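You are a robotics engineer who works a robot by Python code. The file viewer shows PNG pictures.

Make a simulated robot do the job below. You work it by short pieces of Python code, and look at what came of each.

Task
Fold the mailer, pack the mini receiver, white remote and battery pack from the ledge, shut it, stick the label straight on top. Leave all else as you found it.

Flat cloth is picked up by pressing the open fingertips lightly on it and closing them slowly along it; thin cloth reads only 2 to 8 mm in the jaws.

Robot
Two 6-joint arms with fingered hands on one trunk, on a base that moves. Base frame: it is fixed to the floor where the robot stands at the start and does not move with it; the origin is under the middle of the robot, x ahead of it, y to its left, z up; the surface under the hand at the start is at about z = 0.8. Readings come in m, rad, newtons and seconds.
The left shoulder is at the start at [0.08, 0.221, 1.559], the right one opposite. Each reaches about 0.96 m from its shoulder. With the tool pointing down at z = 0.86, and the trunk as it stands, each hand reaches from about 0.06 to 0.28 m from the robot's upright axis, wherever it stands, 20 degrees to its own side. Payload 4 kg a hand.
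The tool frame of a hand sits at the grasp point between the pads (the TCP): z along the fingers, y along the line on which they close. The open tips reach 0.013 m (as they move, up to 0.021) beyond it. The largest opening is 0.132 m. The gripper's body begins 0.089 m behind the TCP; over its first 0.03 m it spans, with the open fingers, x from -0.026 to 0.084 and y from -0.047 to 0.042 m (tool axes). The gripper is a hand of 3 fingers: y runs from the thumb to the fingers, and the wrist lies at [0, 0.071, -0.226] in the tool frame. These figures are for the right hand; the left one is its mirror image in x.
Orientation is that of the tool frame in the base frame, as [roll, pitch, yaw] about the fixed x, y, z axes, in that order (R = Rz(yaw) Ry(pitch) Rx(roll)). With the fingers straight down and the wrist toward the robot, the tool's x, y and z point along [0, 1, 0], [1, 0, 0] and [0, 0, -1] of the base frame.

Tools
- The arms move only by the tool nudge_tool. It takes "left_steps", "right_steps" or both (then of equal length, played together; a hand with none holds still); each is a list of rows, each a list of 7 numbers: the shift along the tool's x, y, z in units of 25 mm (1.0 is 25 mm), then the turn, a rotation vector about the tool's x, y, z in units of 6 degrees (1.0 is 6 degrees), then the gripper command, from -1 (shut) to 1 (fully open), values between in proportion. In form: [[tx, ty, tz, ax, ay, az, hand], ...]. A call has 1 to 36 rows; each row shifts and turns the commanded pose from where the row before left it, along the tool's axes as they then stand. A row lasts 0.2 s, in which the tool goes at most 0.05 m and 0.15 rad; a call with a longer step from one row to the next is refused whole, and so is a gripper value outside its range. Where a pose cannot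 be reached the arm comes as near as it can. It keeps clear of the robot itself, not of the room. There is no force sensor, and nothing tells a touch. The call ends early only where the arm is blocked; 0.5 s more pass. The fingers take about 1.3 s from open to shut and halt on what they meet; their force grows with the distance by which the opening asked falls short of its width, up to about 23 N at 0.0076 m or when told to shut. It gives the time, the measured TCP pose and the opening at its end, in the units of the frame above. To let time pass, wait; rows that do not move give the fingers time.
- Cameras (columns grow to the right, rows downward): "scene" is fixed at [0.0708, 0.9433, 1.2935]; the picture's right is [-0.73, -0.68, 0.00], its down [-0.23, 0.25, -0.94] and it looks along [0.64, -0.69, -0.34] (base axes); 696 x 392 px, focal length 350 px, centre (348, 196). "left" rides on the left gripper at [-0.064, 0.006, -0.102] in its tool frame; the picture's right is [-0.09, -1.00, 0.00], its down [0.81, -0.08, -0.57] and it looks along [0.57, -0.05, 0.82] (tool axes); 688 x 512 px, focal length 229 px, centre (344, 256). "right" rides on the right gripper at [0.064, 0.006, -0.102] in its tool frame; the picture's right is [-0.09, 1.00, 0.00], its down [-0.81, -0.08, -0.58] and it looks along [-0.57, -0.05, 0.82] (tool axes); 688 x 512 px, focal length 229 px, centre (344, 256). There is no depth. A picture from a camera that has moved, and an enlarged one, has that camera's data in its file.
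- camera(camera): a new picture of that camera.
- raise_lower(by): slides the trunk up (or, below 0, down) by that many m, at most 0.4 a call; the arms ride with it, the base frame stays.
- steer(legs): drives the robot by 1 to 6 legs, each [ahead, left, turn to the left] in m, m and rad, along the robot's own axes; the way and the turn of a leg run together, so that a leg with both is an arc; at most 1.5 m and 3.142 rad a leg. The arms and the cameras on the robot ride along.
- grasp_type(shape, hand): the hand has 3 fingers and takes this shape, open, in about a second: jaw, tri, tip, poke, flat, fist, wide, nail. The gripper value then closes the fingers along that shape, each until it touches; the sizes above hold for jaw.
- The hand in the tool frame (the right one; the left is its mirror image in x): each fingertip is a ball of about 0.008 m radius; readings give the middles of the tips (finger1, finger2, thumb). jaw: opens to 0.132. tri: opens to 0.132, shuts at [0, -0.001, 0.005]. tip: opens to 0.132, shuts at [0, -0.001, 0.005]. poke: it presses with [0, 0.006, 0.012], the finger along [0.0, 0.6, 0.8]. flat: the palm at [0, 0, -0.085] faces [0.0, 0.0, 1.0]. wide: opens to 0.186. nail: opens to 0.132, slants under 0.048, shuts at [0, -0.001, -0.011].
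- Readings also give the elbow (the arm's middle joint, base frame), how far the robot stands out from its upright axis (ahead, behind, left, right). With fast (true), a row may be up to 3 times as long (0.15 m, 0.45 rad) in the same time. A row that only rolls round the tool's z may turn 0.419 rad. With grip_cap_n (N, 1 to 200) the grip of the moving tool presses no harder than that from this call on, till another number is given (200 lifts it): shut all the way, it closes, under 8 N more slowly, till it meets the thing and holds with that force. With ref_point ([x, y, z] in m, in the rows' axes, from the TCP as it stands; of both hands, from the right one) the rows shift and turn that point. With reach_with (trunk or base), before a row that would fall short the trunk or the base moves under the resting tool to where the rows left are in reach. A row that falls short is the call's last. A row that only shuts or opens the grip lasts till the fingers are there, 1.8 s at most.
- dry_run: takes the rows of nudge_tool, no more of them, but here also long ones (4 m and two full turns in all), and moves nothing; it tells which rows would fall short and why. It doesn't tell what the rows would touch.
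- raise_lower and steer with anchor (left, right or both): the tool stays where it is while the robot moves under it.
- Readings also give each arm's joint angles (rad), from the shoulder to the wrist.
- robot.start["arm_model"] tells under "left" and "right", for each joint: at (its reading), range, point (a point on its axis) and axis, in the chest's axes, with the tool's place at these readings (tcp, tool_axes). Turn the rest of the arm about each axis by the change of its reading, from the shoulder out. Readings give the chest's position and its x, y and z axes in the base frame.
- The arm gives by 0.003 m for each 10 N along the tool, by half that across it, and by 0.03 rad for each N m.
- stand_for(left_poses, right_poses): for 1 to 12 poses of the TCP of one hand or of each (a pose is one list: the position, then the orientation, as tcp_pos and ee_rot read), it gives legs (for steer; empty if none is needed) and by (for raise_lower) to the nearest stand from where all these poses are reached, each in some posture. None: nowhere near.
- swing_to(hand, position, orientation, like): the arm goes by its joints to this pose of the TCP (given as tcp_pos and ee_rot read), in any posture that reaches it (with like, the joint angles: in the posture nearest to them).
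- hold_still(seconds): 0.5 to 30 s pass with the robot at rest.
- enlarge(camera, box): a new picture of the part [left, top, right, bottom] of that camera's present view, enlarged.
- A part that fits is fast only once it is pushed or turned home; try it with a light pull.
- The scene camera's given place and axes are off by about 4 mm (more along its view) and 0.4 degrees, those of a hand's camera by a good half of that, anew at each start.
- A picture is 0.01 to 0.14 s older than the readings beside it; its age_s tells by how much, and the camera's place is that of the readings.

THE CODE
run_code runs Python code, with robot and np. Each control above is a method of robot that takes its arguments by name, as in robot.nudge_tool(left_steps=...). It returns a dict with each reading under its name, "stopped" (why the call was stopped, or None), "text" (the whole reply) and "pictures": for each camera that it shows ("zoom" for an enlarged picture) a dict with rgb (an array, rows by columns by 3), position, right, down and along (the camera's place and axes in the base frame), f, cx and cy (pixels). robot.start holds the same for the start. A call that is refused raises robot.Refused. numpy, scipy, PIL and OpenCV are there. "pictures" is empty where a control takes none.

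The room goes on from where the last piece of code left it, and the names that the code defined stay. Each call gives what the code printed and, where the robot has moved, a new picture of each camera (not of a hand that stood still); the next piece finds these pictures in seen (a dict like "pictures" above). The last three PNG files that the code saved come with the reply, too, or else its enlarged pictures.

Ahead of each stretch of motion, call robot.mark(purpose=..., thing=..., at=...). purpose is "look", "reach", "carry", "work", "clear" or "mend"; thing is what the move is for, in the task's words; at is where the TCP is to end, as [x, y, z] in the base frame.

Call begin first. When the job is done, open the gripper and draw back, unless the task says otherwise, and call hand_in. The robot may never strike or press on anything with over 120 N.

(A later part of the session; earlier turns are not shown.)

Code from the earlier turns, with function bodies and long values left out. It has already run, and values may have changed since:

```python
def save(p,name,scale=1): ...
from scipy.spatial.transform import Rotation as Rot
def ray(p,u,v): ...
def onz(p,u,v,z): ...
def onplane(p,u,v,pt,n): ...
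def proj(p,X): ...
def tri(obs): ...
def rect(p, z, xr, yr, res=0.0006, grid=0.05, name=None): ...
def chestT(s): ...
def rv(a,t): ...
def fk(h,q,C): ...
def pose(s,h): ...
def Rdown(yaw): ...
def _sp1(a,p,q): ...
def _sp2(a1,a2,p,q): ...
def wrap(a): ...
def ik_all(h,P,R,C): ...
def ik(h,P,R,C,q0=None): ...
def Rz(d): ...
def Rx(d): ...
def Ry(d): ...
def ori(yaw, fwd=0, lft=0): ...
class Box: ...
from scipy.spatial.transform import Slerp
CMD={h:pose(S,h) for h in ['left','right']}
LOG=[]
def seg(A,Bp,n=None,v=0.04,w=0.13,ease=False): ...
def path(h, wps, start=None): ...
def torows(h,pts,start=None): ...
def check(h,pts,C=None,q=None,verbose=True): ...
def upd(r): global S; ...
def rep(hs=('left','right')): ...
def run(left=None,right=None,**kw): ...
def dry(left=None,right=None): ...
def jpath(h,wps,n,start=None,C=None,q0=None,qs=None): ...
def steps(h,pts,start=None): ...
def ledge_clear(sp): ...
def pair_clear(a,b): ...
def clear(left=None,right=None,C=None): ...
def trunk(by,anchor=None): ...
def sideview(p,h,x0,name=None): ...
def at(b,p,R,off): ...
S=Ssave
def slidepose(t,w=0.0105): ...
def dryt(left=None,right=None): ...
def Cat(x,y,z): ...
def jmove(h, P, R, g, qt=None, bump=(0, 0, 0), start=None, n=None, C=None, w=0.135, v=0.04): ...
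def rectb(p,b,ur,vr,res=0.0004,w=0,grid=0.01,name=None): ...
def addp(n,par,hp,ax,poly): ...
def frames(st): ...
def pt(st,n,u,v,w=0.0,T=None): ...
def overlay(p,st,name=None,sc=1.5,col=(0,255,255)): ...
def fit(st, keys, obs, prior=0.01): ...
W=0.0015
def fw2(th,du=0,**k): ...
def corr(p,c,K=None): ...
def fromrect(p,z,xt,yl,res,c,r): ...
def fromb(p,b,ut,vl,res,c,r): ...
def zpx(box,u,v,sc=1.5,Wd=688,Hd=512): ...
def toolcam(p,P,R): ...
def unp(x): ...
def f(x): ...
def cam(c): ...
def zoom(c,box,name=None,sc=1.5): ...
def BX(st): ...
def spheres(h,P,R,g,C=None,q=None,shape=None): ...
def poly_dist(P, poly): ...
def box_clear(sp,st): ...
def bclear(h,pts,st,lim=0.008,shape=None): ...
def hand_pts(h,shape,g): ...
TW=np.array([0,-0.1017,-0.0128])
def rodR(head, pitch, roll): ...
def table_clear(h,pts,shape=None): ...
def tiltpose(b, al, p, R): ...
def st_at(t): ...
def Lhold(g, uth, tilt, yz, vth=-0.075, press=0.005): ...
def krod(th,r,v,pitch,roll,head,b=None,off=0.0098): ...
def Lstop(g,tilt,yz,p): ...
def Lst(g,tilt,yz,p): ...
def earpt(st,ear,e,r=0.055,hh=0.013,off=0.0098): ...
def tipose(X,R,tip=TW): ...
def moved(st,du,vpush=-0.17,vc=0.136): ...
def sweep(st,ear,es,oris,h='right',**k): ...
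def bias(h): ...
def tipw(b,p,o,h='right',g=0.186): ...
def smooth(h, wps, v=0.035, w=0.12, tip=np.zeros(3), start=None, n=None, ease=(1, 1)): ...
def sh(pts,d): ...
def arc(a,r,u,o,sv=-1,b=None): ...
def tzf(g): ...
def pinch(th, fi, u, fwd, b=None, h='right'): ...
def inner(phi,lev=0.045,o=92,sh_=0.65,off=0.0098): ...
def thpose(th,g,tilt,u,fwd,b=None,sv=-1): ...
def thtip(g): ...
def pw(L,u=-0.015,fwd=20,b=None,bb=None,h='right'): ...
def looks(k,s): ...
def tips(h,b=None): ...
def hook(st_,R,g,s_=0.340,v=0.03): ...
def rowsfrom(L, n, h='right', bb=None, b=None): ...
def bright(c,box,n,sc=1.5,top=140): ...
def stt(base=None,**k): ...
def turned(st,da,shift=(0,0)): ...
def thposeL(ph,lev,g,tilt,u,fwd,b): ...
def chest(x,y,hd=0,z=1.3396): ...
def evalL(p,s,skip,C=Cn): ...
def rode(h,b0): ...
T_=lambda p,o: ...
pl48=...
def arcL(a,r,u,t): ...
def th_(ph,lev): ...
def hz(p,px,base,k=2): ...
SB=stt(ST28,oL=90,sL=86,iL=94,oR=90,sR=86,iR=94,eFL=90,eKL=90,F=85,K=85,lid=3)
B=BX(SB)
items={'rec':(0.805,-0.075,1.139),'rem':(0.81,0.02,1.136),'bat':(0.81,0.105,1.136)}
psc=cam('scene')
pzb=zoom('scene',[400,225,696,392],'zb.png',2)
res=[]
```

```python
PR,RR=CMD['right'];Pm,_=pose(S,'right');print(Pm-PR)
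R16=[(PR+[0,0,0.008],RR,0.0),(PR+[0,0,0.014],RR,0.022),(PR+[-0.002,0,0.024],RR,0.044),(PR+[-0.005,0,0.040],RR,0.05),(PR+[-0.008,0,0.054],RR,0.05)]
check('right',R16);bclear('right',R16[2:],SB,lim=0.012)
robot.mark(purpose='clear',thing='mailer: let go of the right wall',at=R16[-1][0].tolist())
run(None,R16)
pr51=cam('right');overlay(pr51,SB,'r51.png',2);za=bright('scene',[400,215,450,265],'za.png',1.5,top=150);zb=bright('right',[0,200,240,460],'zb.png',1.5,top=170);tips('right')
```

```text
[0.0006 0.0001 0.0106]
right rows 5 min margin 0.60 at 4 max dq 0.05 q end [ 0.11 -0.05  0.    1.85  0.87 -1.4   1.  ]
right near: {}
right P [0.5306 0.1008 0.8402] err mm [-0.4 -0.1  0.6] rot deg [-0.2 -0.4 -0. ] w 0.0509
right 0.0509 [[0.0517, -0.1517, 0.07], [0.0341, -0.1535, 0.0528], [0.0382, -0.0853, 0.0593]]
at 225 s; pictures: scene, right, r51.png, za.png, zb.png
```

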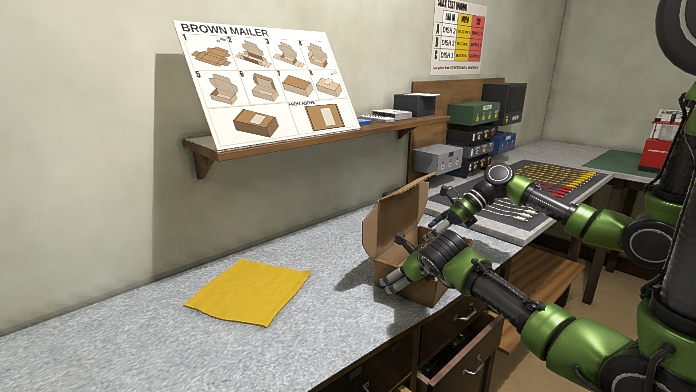

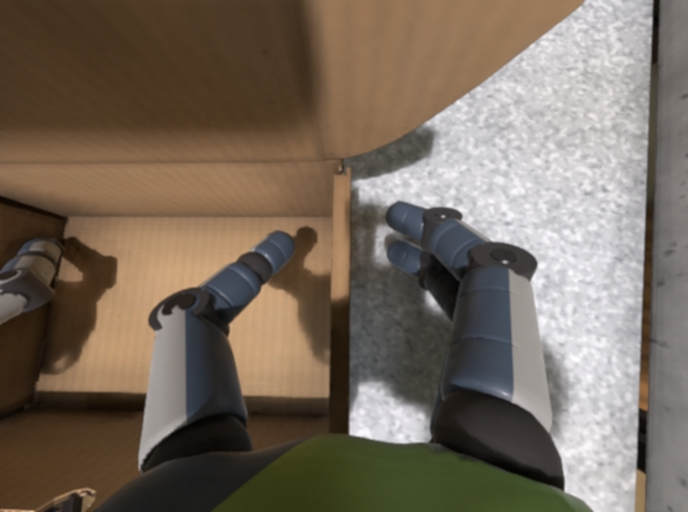

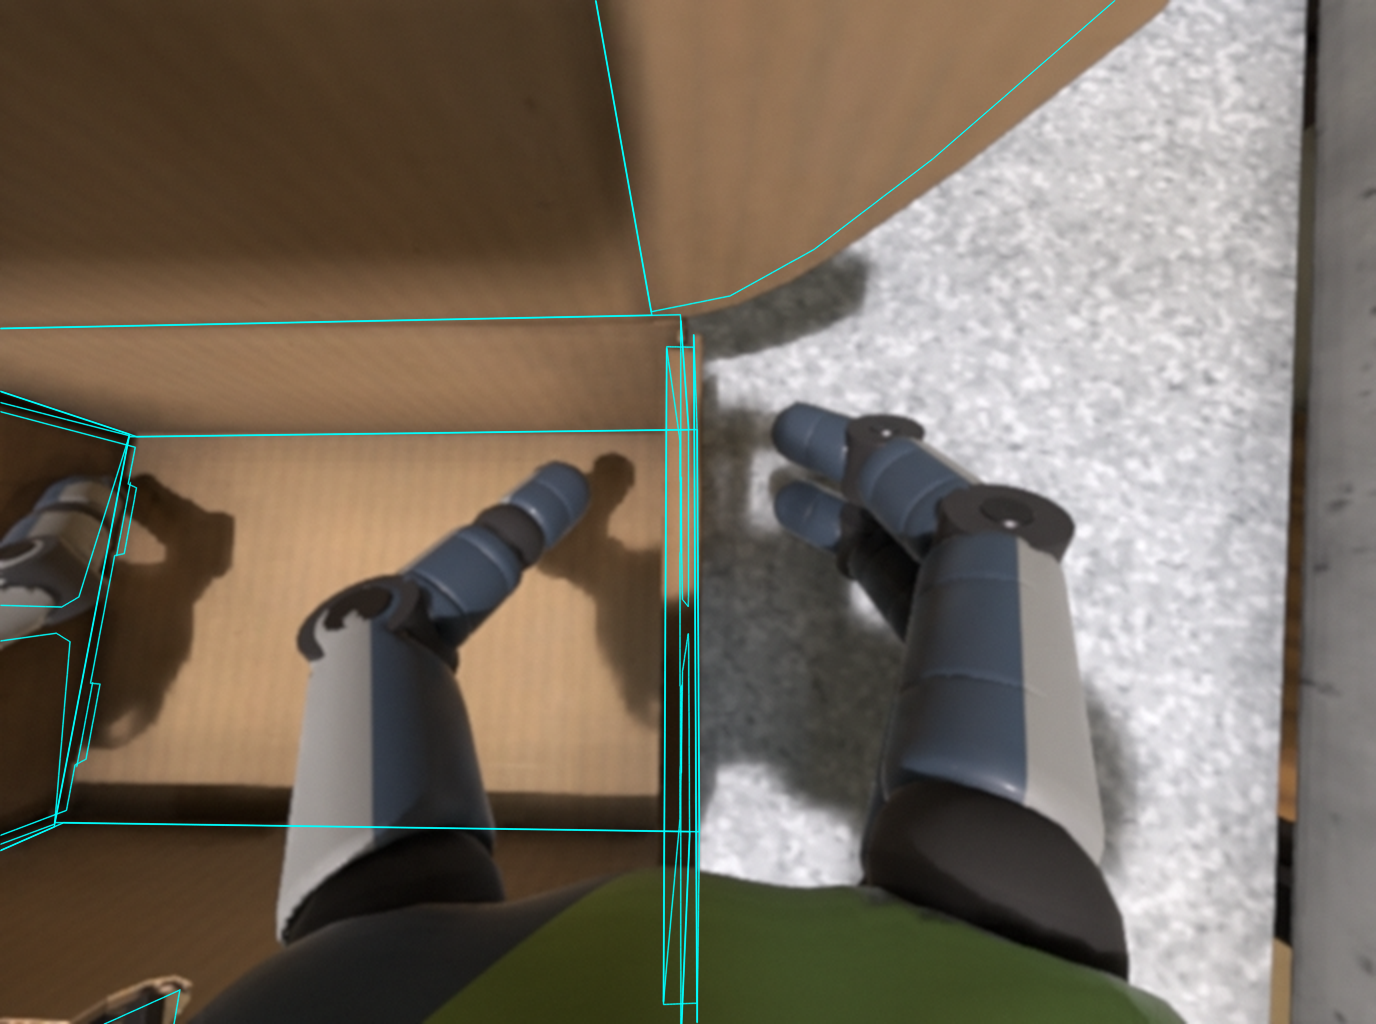

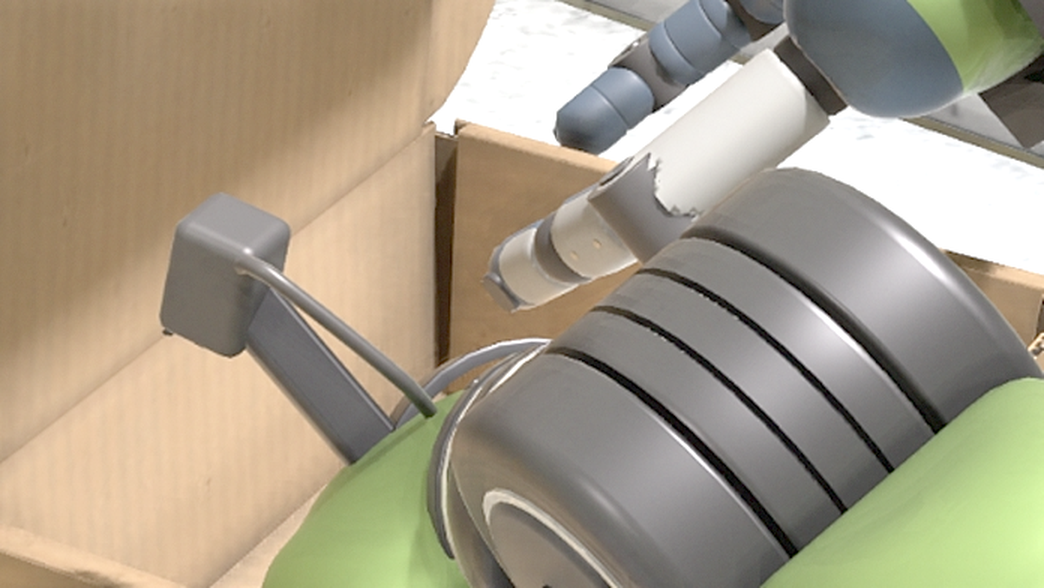

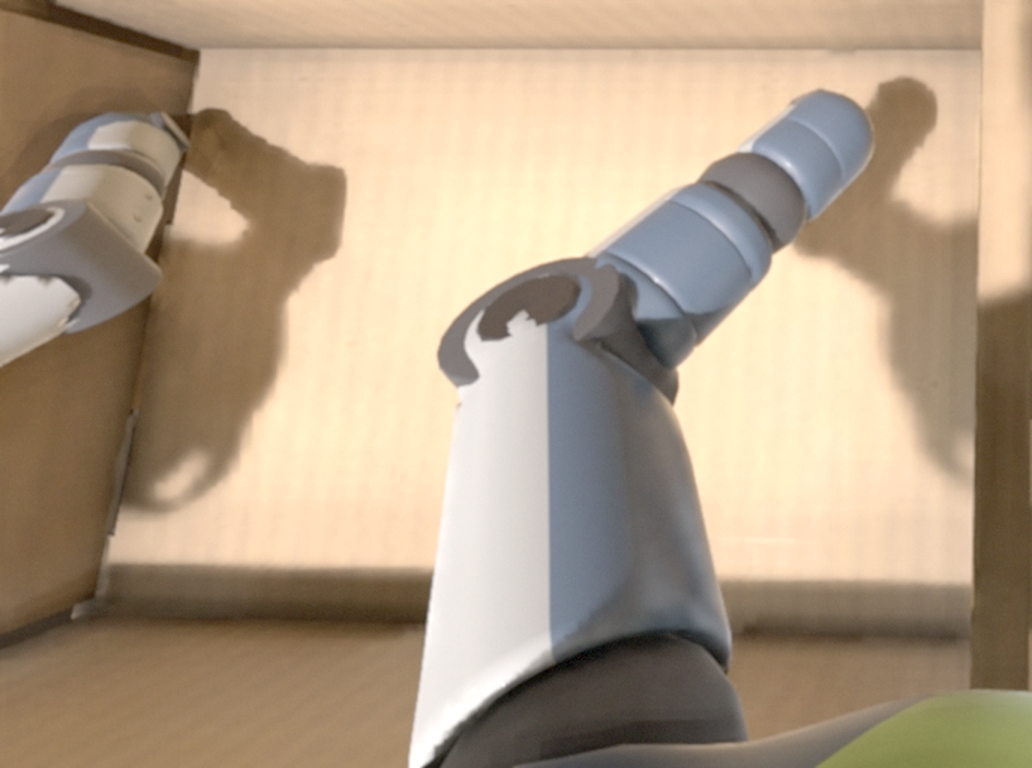

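```python
zb=bright('right',[10,325,100,410],'zb.png',1.5,top=120);za=bright('right',[20,215,110,300],'za.png',1.5,top=140)
pz51=zoom('scene',[290,130,510,345],'z51.png',2)
```

```text
at 225 s; pictures: zb.png, za.png, z51.png
```

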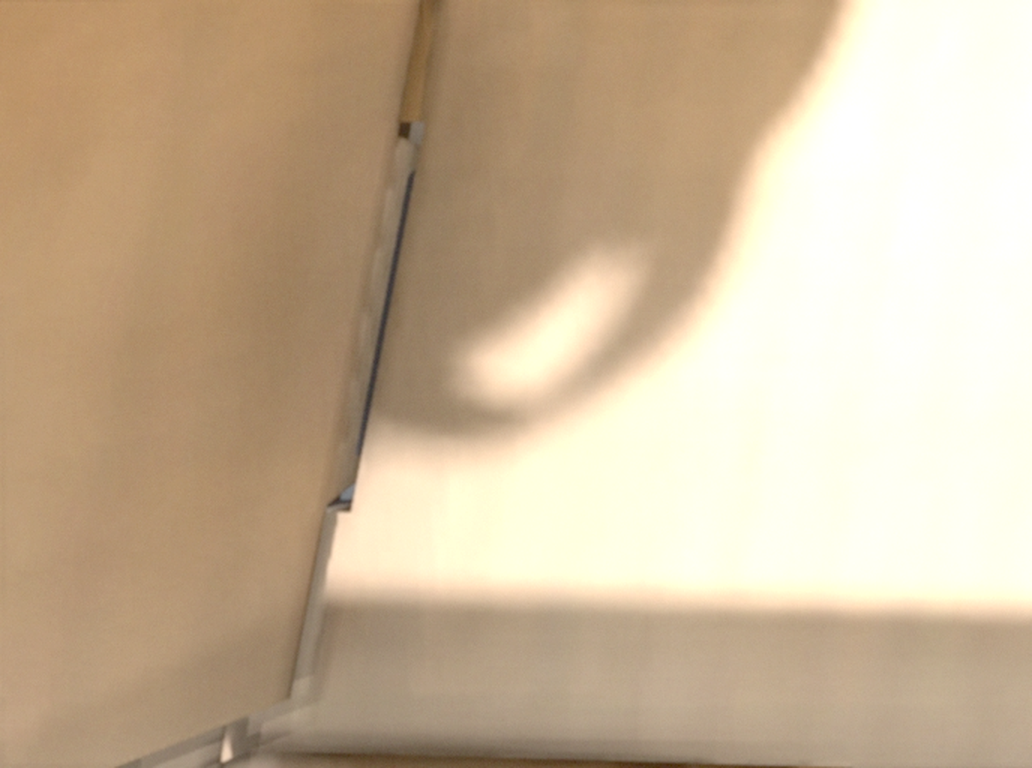

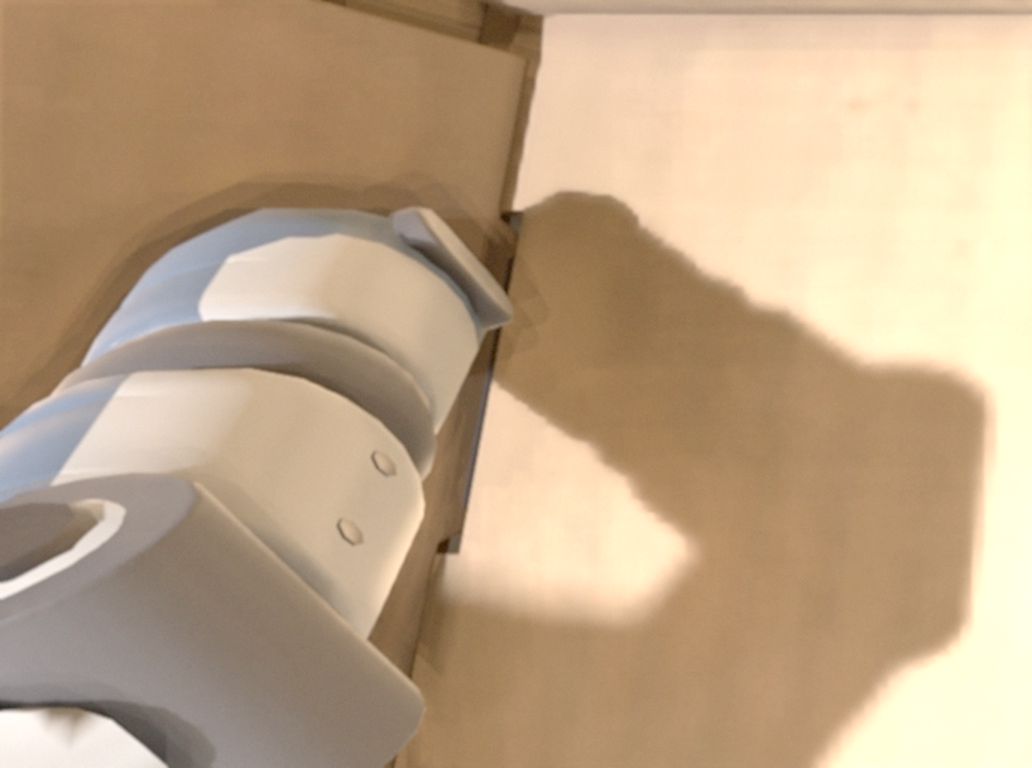

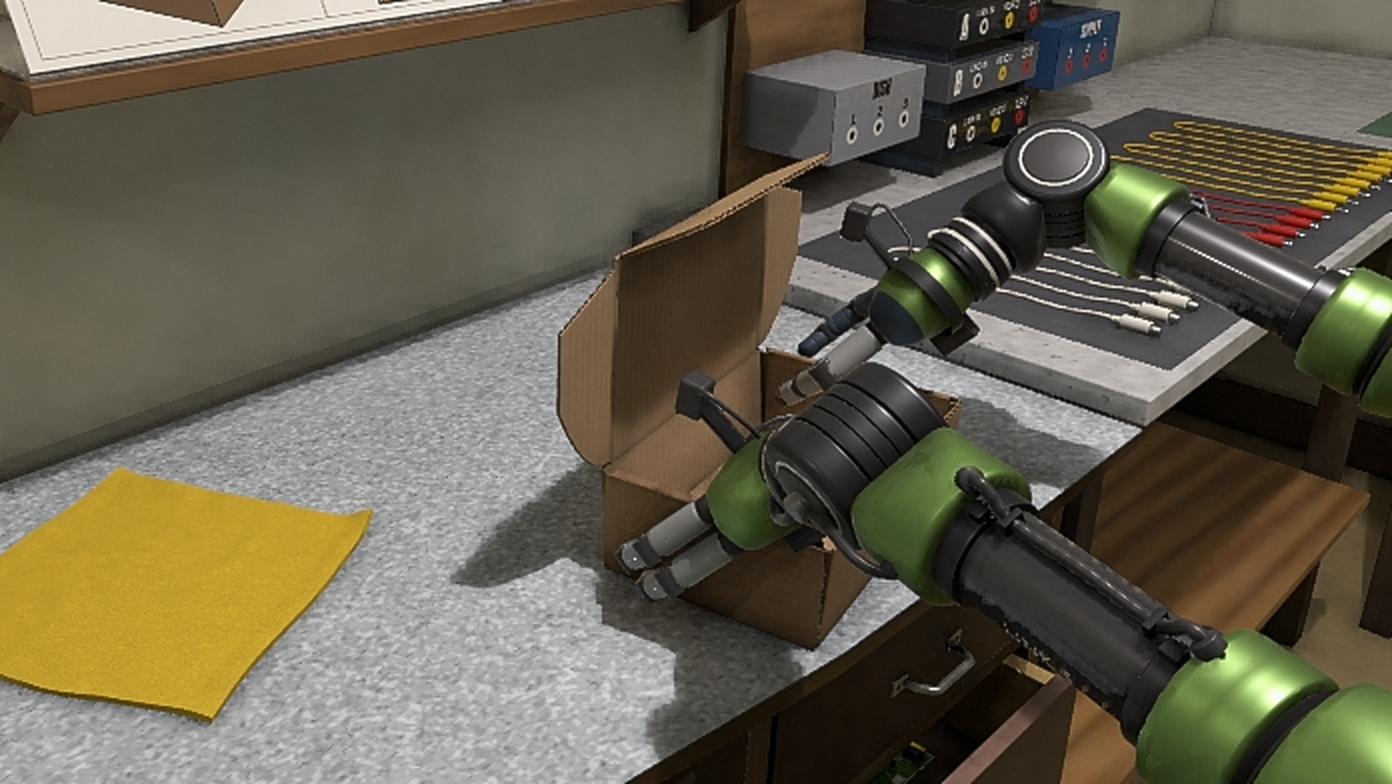

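```python
obs=[(pz51,2,'oL',(0.077,0.123,-W),(606,568)),(pz51,2,'oL',(-0.077,0.123,-W),(816,648)),(pz51,2,'oL',(0.077,0.196,-W),(605,472)),(pz51,2,'lid',(0.298,0.109,0),(617,257)),(pz51,2,'lid',(0.298,-0.109,W),(767,190)),
(pz51,2,'F',(-0.1495,-0.1195,0),(958,402)),(pz51,2,'dR',(0.27,-0.1765,0),(801,190)),(pz51,2,'dL',(0.27,0.1765,0),(559,335)),(pz51,2,'dL',(0.213,0.1765,0),(560,413)),(pz51,2,'tuck',((0.365,0.09,0),(0.365,-0.09,0)),(780,175)),
(pr51,2,'oR',(0.077,-0.196,0),(699,336)),(pr51,2,'base',((0.075,0.1,W),(0.075,-0.1,W)),(400,434)),(pr51,2,'base',(0.075,0.1155,W),(133,434)),(pr51,2,'oR',((0.077,-0.196,-W),(-0.077,-0.196,-W)),(699,800)),(pr51,2,'dR',(0.213,-0.1765,0),(1165,5)),(pr51,2,'K',((0.1495,0.1,W),(0.1495,-0.1,W)),(300,324)),(pr51,2,'base',((-0.075,0.1,W),(-0.075,-0.1,W)),(200,824))]
ST29=fit(SB,['x','y','ang','F','K','lid','tuck','dR','dL'],obs);B=BX(ST29)
def flapc(th,be,d,s,sv,st=None):
    st=st or ST29;s_=stt(st,lid=180-th-st['K'],**{('dR' if sv<0 else 'dL'):be});return s_,pt(s_,'dR' if sv<0 else 'dL',0.1495+s,sv*(0.112+d),-0.0098)
plan=[(92,0,0.052,0.092),(87,20,0.052,0.092),(83,45,0.052,0.092),(84,70,0.05,0.095),(92,92,0.048,0.10),(106,110,0.047,0.10),(124,124,0.047,0.10)]
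for p in plan: print(p,B.inv(flapc(*p,-1)[1]).round(3))
for o in [(70,35,0),(80,35,0),(70,25,0),(60,35,0),(70,40,15),(60,25,20),(75,20,0)]:
    R=Rz(ST29['ang'])@rodR(*o);pts=[(flapc(*p,-1)[1]-R@TW,R,0.186) for p in plan];m,q=check('right',pts,verbose=False)
    sp=[spheres('right',*p) for p in pts];cl={}
    for p,s_ in zip(plan,sp):
        for n,(d,k) in box_clear(np.r_[s_[:25],s_[28:33],s_[34:]],flapc(*p,-1)[0]).items():
            if d<cl.get(n,(0.02,))[0]: cl[n]=(round(d,3),k)
    print(o,round(m,2),q.round(1),'ledge %.3f'%min(ledge_clear(s_) for s_ in sp),cl,round(np.degrees(Rot.from_matrix(CMD['right'][1].T@R).magnitude())))
```

```text
{'x': 0.4782, 'y': 0.2141, 'ang': 6.8, 'F': 86.5, 'K': 84.0, 'lid': 7.3, 'tuck': 54.4, 'dR': 1.0, 'dL': 0.5} res mm [1.5 1.8 1.7 2.6 8.4 1.  1.4 0.6 3.6 0.  1.  0.8 3.1 0.9 2.3 0.1 0.9]
(92, 0, 0.052, 0.092) [ 0.097 -0.164  0.163]
(87, 20, 0.052, 0.092) [ 0.071 -0.164  0.163]
(83, 45, 0.052, 0.092) [ 0.043 -0.156  0.159]
(84, 70, 0.05, 0.095) [ 0.031 -0.138  0.161]
(92, 92, 0.048, 0.1) [ 0.039 -0.12   0.173]
(106, 110, 0.047, 0.1) [ 0.066 -0.105  0.18 ]
(124, 124, 0.047, 0.1) [ 0.103 -0.094  0.179]
(70, 35, 0) 0.05 [ 0.2  0.4  0.   1.6  1.  -1.8  1.9] ledge 0.088 {'dR': (np.float64(0.0), 25)} 49
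(80, 35, 0) -0.04 [ 0.2  0.5  0.   1.4  1.  -1.9  1.8] ledge 0.071 {'dR': (np.float64(0.002), 25)} 46
(70, 25, 0) 0.11 [ 0.3  0.4  0.   1.5  1.1 -1.8  1.8] ledge 0.105 {'dR': (np.float64(0.004), 25)} 51
(60, 35, 0) 0.16 [ 0.2  0.4  0.   1.7  0.9 -1.7  2.1] ledge 0.108 {'dR': (np.float64(-0.001), 25)} 54
(70, 40, 15) 0.03 [ 0.2  0.5  0.   1.6  0.9 -1.9  1.7] ledge 0.072 {'dR': (np.float64(-0.002), 25)} 35
(60, 25, 20) 0.24 [ 0.3  0.3  0.   1.7  1.1 -1.6  1.6] ledge 0.110 {'dR': (np.float64(0.003), 25)} 35
(75, 20, 0) 0.07 [ 0.3  0.5  0.   1.3  1.2 -1.8  1.7] ledge 0.102 {'dR': (np.float64(0.006), 25)} 52
at 225 s; pictures: none, as the robot has not moved
```

```python
bR=np.array([0.0,0.0,0.001])
Rs=Rz(ST29['ang'])@rodR(63,25,18);slR=Slerp([0,1],Rot.from_matrix([CMD['right'][1],Rs]))
def tp_(p,t,g): R=slR(t).as_matrix();return (B.p(*p)-R@(TW if g>0.185 else thtip(g)),R,g)
wp=[tp_((0.028,-0.092,0.096),0.1,0.075),tp_((0.035,-0.155,0.125),0.45,0.135),tp_((0.072,-0.203,0.155),0.9,0.186),tp_((0.106,-0.192,0.163),1,0.186),tp_((0.110,-0.160,0.163),1,0.186)]
R17=smooth('right',sh(wp,-bR),v=0.028,tip=TW,ease=(1,0))
plan=[(87,15,0.047,0.092),(83,42,0.048,0.092),(84,70,0.048,0.095),(92,92,0.047,0.10),(106,110,0.046,0.10),(122,122,0.046,0.10)]
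R18=smooth('right',sh([(flapc(*p,-1)[1]-Rs@TW,Rs,0.186) for p in plan],-bR),v=0.016,tip=TW,start=R17[-1],ease=(0,1))
check('right',R17+R18);bclear('right',R17,ST29,lim=0.015);table_clear('right',R17+R18);clear(None,R17+R18);print([round(p[2],3) for p in R17]);print(dryt(None,R17+R18))
```

```text
right rows 24 min margin 0.19 at 8 max dq 0.11 q end [ 0.3   0.32  0.    1.62  1.09 -1.68  1.62]
right near: {'dR': '7mm row11 sph28'}
right table clear 45mm row15 sph16
clear ledgeL,ledgeR,pair,zL,zR [0.303 0.1   0.135 0.763 0.832] at [ 0 10  0  0  0]
[0.057, 0.072, 0.087, 0.102, 0.118, 0.133, 0.149, 0.165, 0.18, 0.186, 0.186, 0.186]
every row is in reach
at 225 s; pictures: scene
```

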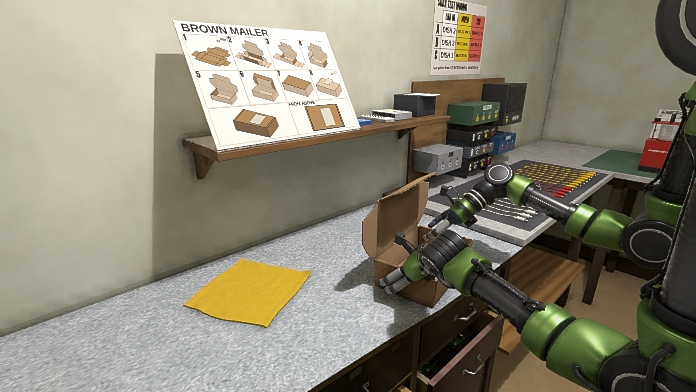

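```python
R18=smooth('right',sh([(flapc(*p,-1)[1]-Rs@TW,Rs,0.186) for p in plan[:4]],-bR),v=0.016,tip=TW,start=R17[-1],ease=(0,1))
robot.mark(purpose='work',thing='mailer: crease the right dust flap',at=R18[-1][0].tolist())
run(None,R17+R18,grip_cap_n=23)
s=flapc(*plan[3],-1)[0];pz52,pr52,pl52=looks(52,s);tips('right')
```

```text
right P [0.5266 0.008  0.9017] err mm [ 0.2 -0.4 -0.5] rot deg [ 0.1 -0.2 -0.6] w 0.1856
right 0.1856 [[0.0069, -0.3099, 0.1042], [-0.0149, -0.3027, 0.0981], [0.0406, -0.12, 0.1741]]
at 229 s; pictures: scene, right, z52.png, r52.png, l52.png
```

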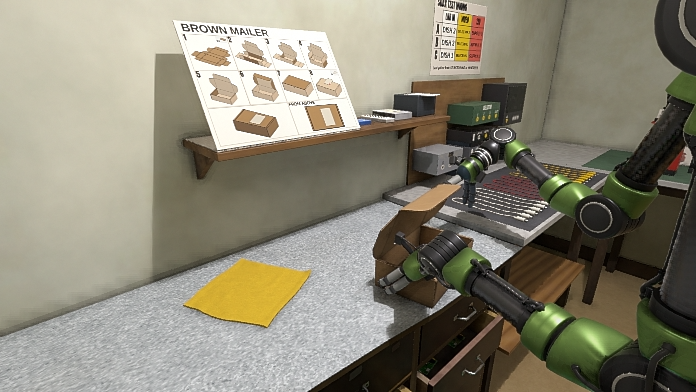

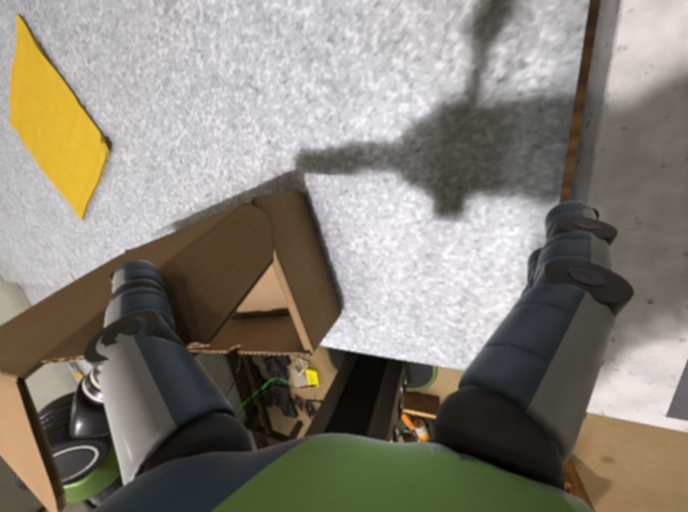

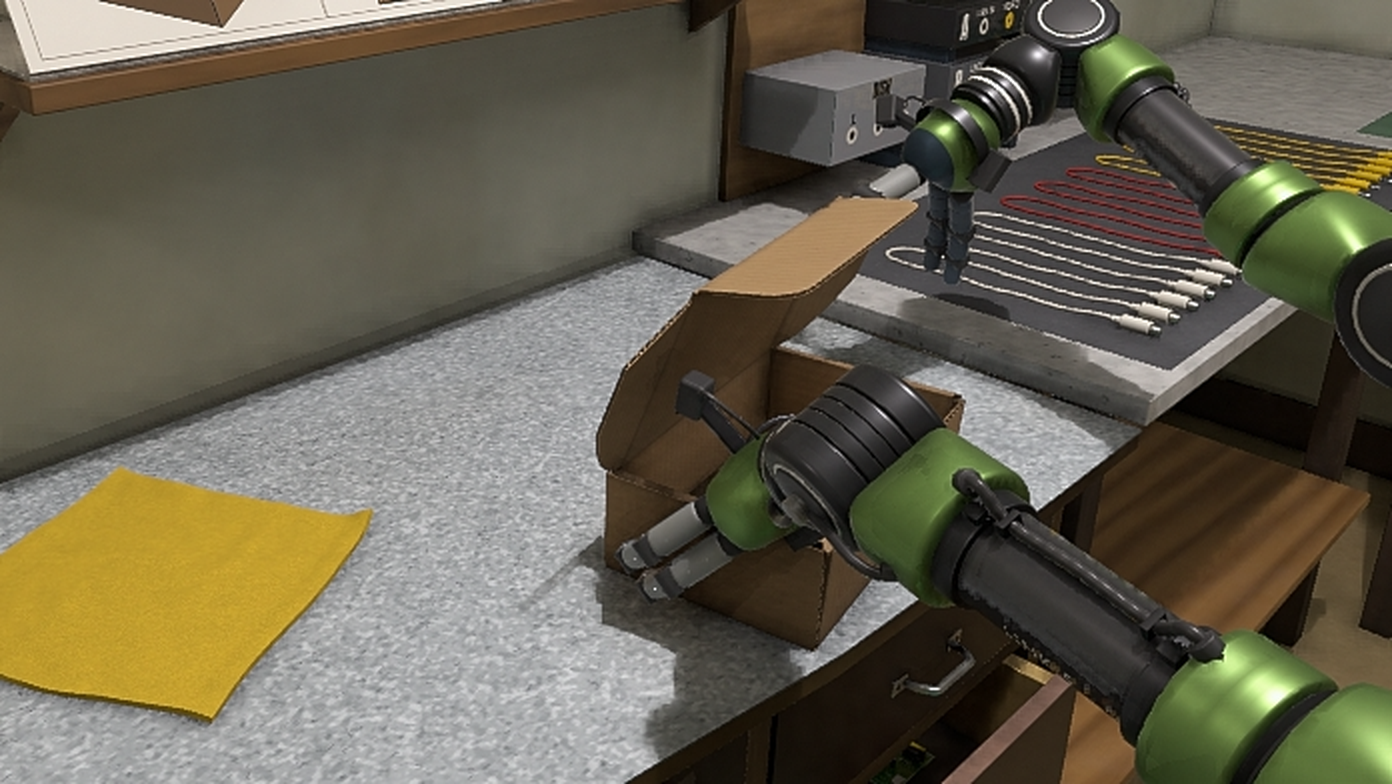

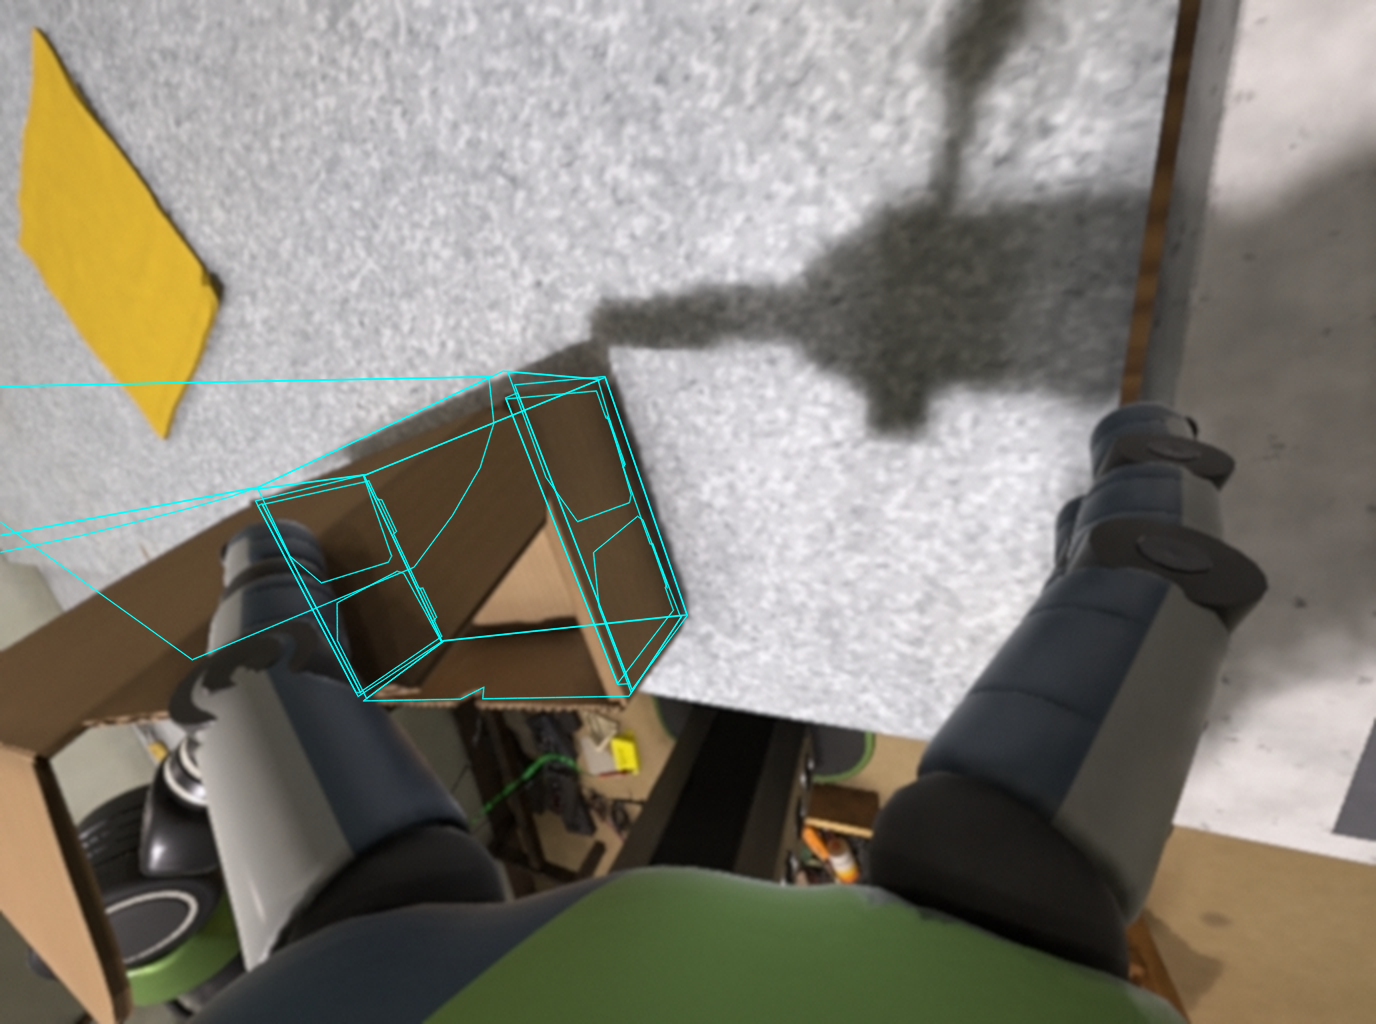

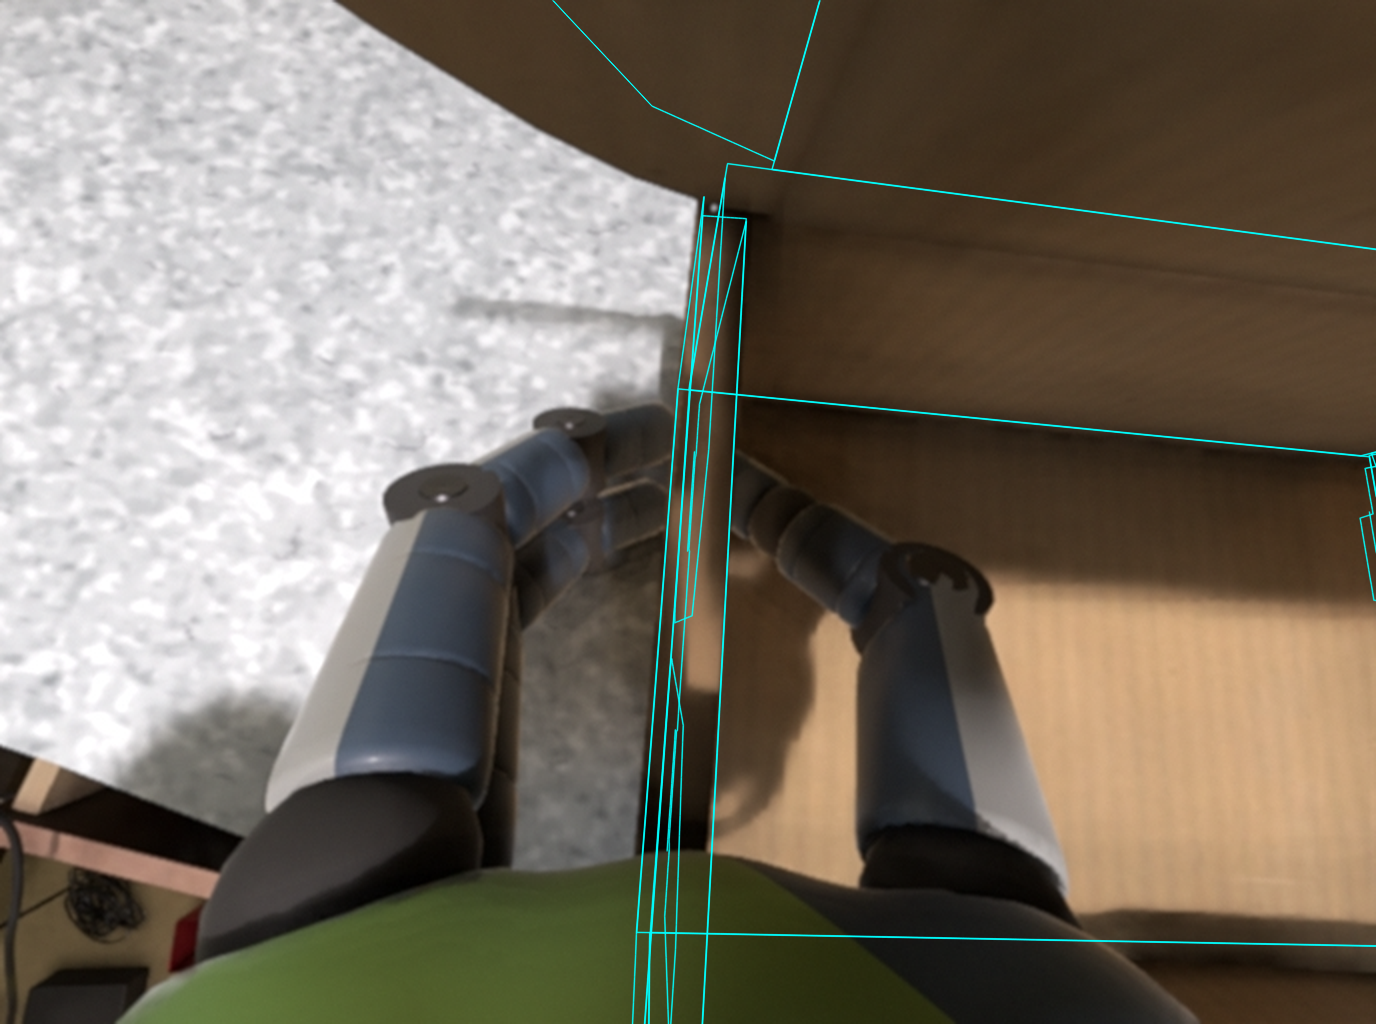

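```python
obs=[(pz52,2,'oL',(0.077,0.123,-W),(607,570)),(pz52,2,'oL',(-0.077,0.123,-W),(817,648)),(pz52,2,'oL',(0.077,0.196,-W),(607,472)),(pz52,2,'lid',(0.298,0.109,0),(695,293)),(pz52,2,'tuck',(0.298,-0.109,-W),(838,199)),
(pz52,2,'F',(-0.1495,-0.1195,0),(962,399)),(pz52,2,'dL',(0.27,0.1765,0),(627,368)),(pz52,2,'dL',(0.213,0.1765,0),(597,435)),(pz52,2,'tuck',((0.365,0.09,0),(0.365,-0.09,0)),(860,252)),
(pr52,2,'oR',(0.077,-0.123,-W),(603,380)),(pr52,2,'oR',(-0.077,-0.123,-W),(684,614)),(pr52,2,'dR',(0.213,-0.1765,0),(545,522)),(pr52,2,'dR',((0.213,-0.1765,0),(0.27,-0.1765,0)),(425,675)),(pr52,2,'tuck',(0.298,-0.109,0),(40,760)),(pr52,2,'oR',(-0.077,-0.196,-W),(628,703)),
(pl52,2,'K',((0.1495,0.1,W),(0.1495,-0.1,W)),(1100,265))]
ST30=fit(stt(ST29,lid=35,K=88,dR=25),['x','y','ang','F','K','lid','tuck','dR','dL'],obs);B=BX(ST30)
overlay(pr52,ST30,'o1.png',2);overlay(pz52,ST30,'o2.png',2)
bclear('left',[(*pose(S,'left'),0.01)],ST30,lim=0.03);bclear('right',[(*pose(S,'right'),0.186)],ST30,lim=0.03)
T=frames(ST30);P,R=pose(S,'right');X=P+R@TW;print((X-T['lid'][:3,3])@T['lid'][:3,:3],(X-T['dR'][:3,3])@T['dR'][:3,:3])
```

```text
{'x': 0.4754, 'y': 0.2168, 'ang': 6.6, 'F': 86.7, 'K': 93.4, 'lid': 15.4, 'tuck': 61.2, 'dR': 22.2, 'dL': -0.3} res mm [1.7 3.8 3.1 0.8 1.9 3.4 1.5 2.  0.  1.6 3.9 6.1 1.6 6.8 4.  3.8]
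left near: {'base': '1mm row0 sph16', 'F': '5mm row0 sph6', 'K': '14mm row0 sph7', 'lid': '12mm row0 sph4', 'eFL': '4mm row0 sph2', 'eKL': '1mm row0 sph16', 'dL': '10mm row0 sph4', 'oL': '-3mm row0 sph16', 'sL': '1mm row0 sph2', 'iL': '2mm row0 sph3'}
right near: {'lid': '4mm row0 sph25', 'dR': '-0mm row0 sph27'}
[ 0.2532 -0.1237 -0.0058] [ 0.2532 -0.1207 -0.0098]
at 229 s; pictures: o1.png, o2.png
```

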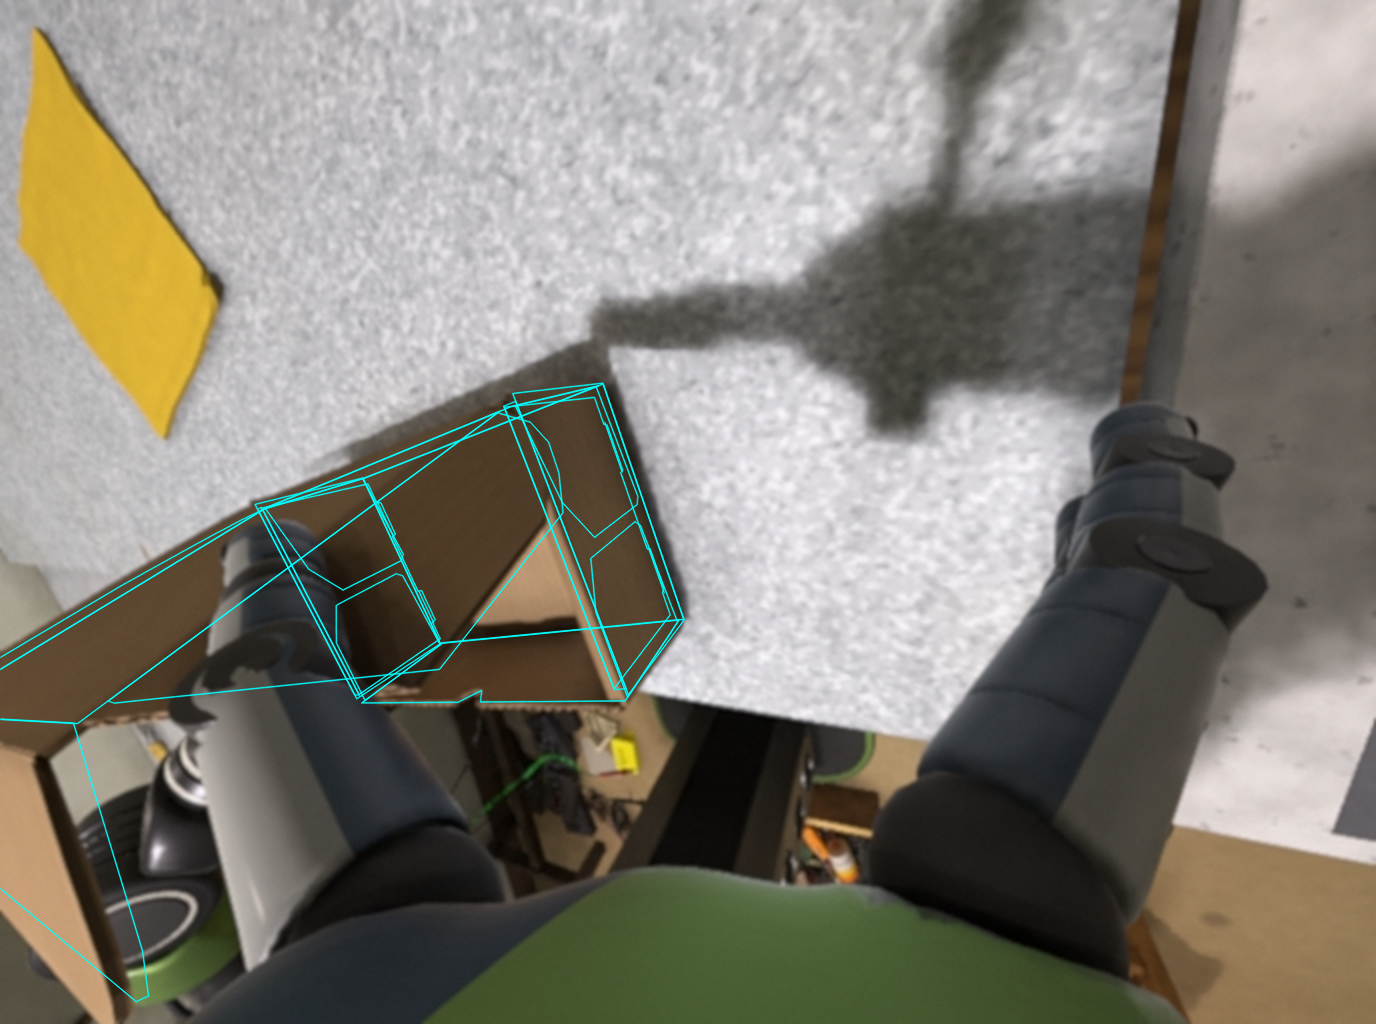

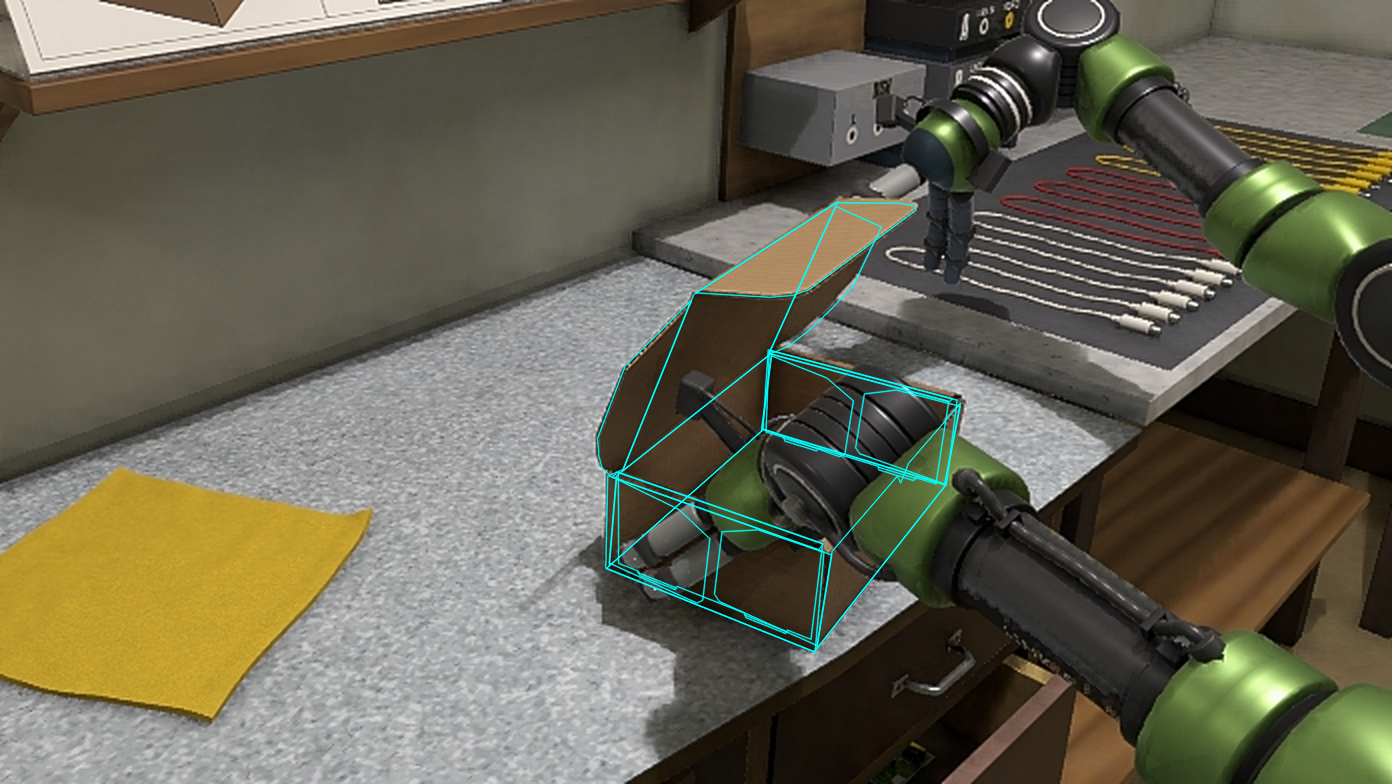

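```python
ST30.update(x=0.477,y=0.2155,K=92,lid=17);B=BX(ST30)
def fpath(plan,sv,R,st):
    out=[]
    for th,be,d,s_ in plan:
        k=float(np.interp(th,[72,90],[92,84]));out.append((flapc(th,be,d,s_,sv,stt(st,K=k))[1]-R@TW,R,0.186))
    return out
plan=[(72,23,0.030,0.088),(71,25,0.051,0.075),(68,45,0.051,0.072),(67,68,0.049,0.072),(70,91,0.046,0.072)]
wp=fpath(plan,-1,Rs,ST30);print([B.inv(p+r@TW).round(3).tolist() for p,r,g in wp])
R19=smooth('right',wp,v=0.013,tip=TW);check('right',R19);table_clear('right',R19);clear(None,R19)
s=flapc(*plan[-1],-1,ST30)[0];bclear('right',R19[-1:],s,lim=0.02)
robot.mark(purpose='mend',thing='mailer: crease the right dust flap',at=R19[-1][0].tolist())
run(None,R19);pz53,pr53,pl53=looks(53,s);tips('right')
```

```text
[[0.044, -0.143, 0.154], [0.038, -0.162, 0.138], [0.02, -0.155, 0.127], [0.007, -0.139, 0.121], [0.006, -0.121, 0.123]]
right rows 10 min margin 0.21 at 5 max dq 0.05 q end [ 0.44  0.1   0.    1.76  1.12 -1.76  1.48]
right table clear 9mm row7 sph24
clear ledgeL,ledgeR,pair,zL,zR [0.303 0.158 0.189 0.763 0.816] at [0 0 9 0 7]
right near: {'dR': '-3mm row0 sph33'}
right P [0.4908 0.0038 0.8526] err mm [ 0.2 -1.  -1.2] rot deg [ 0.1 -0.3 -0.2] w 0.1855
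right 0.1855 [[-0.0261, -0.3116, 0.0551], [-0.0479, -0.3046, 0.0489], [0.006, -0.121, 0.1241]]
at 232 s; pictures: scene, right, z53.png, r53.png, l53.png
```

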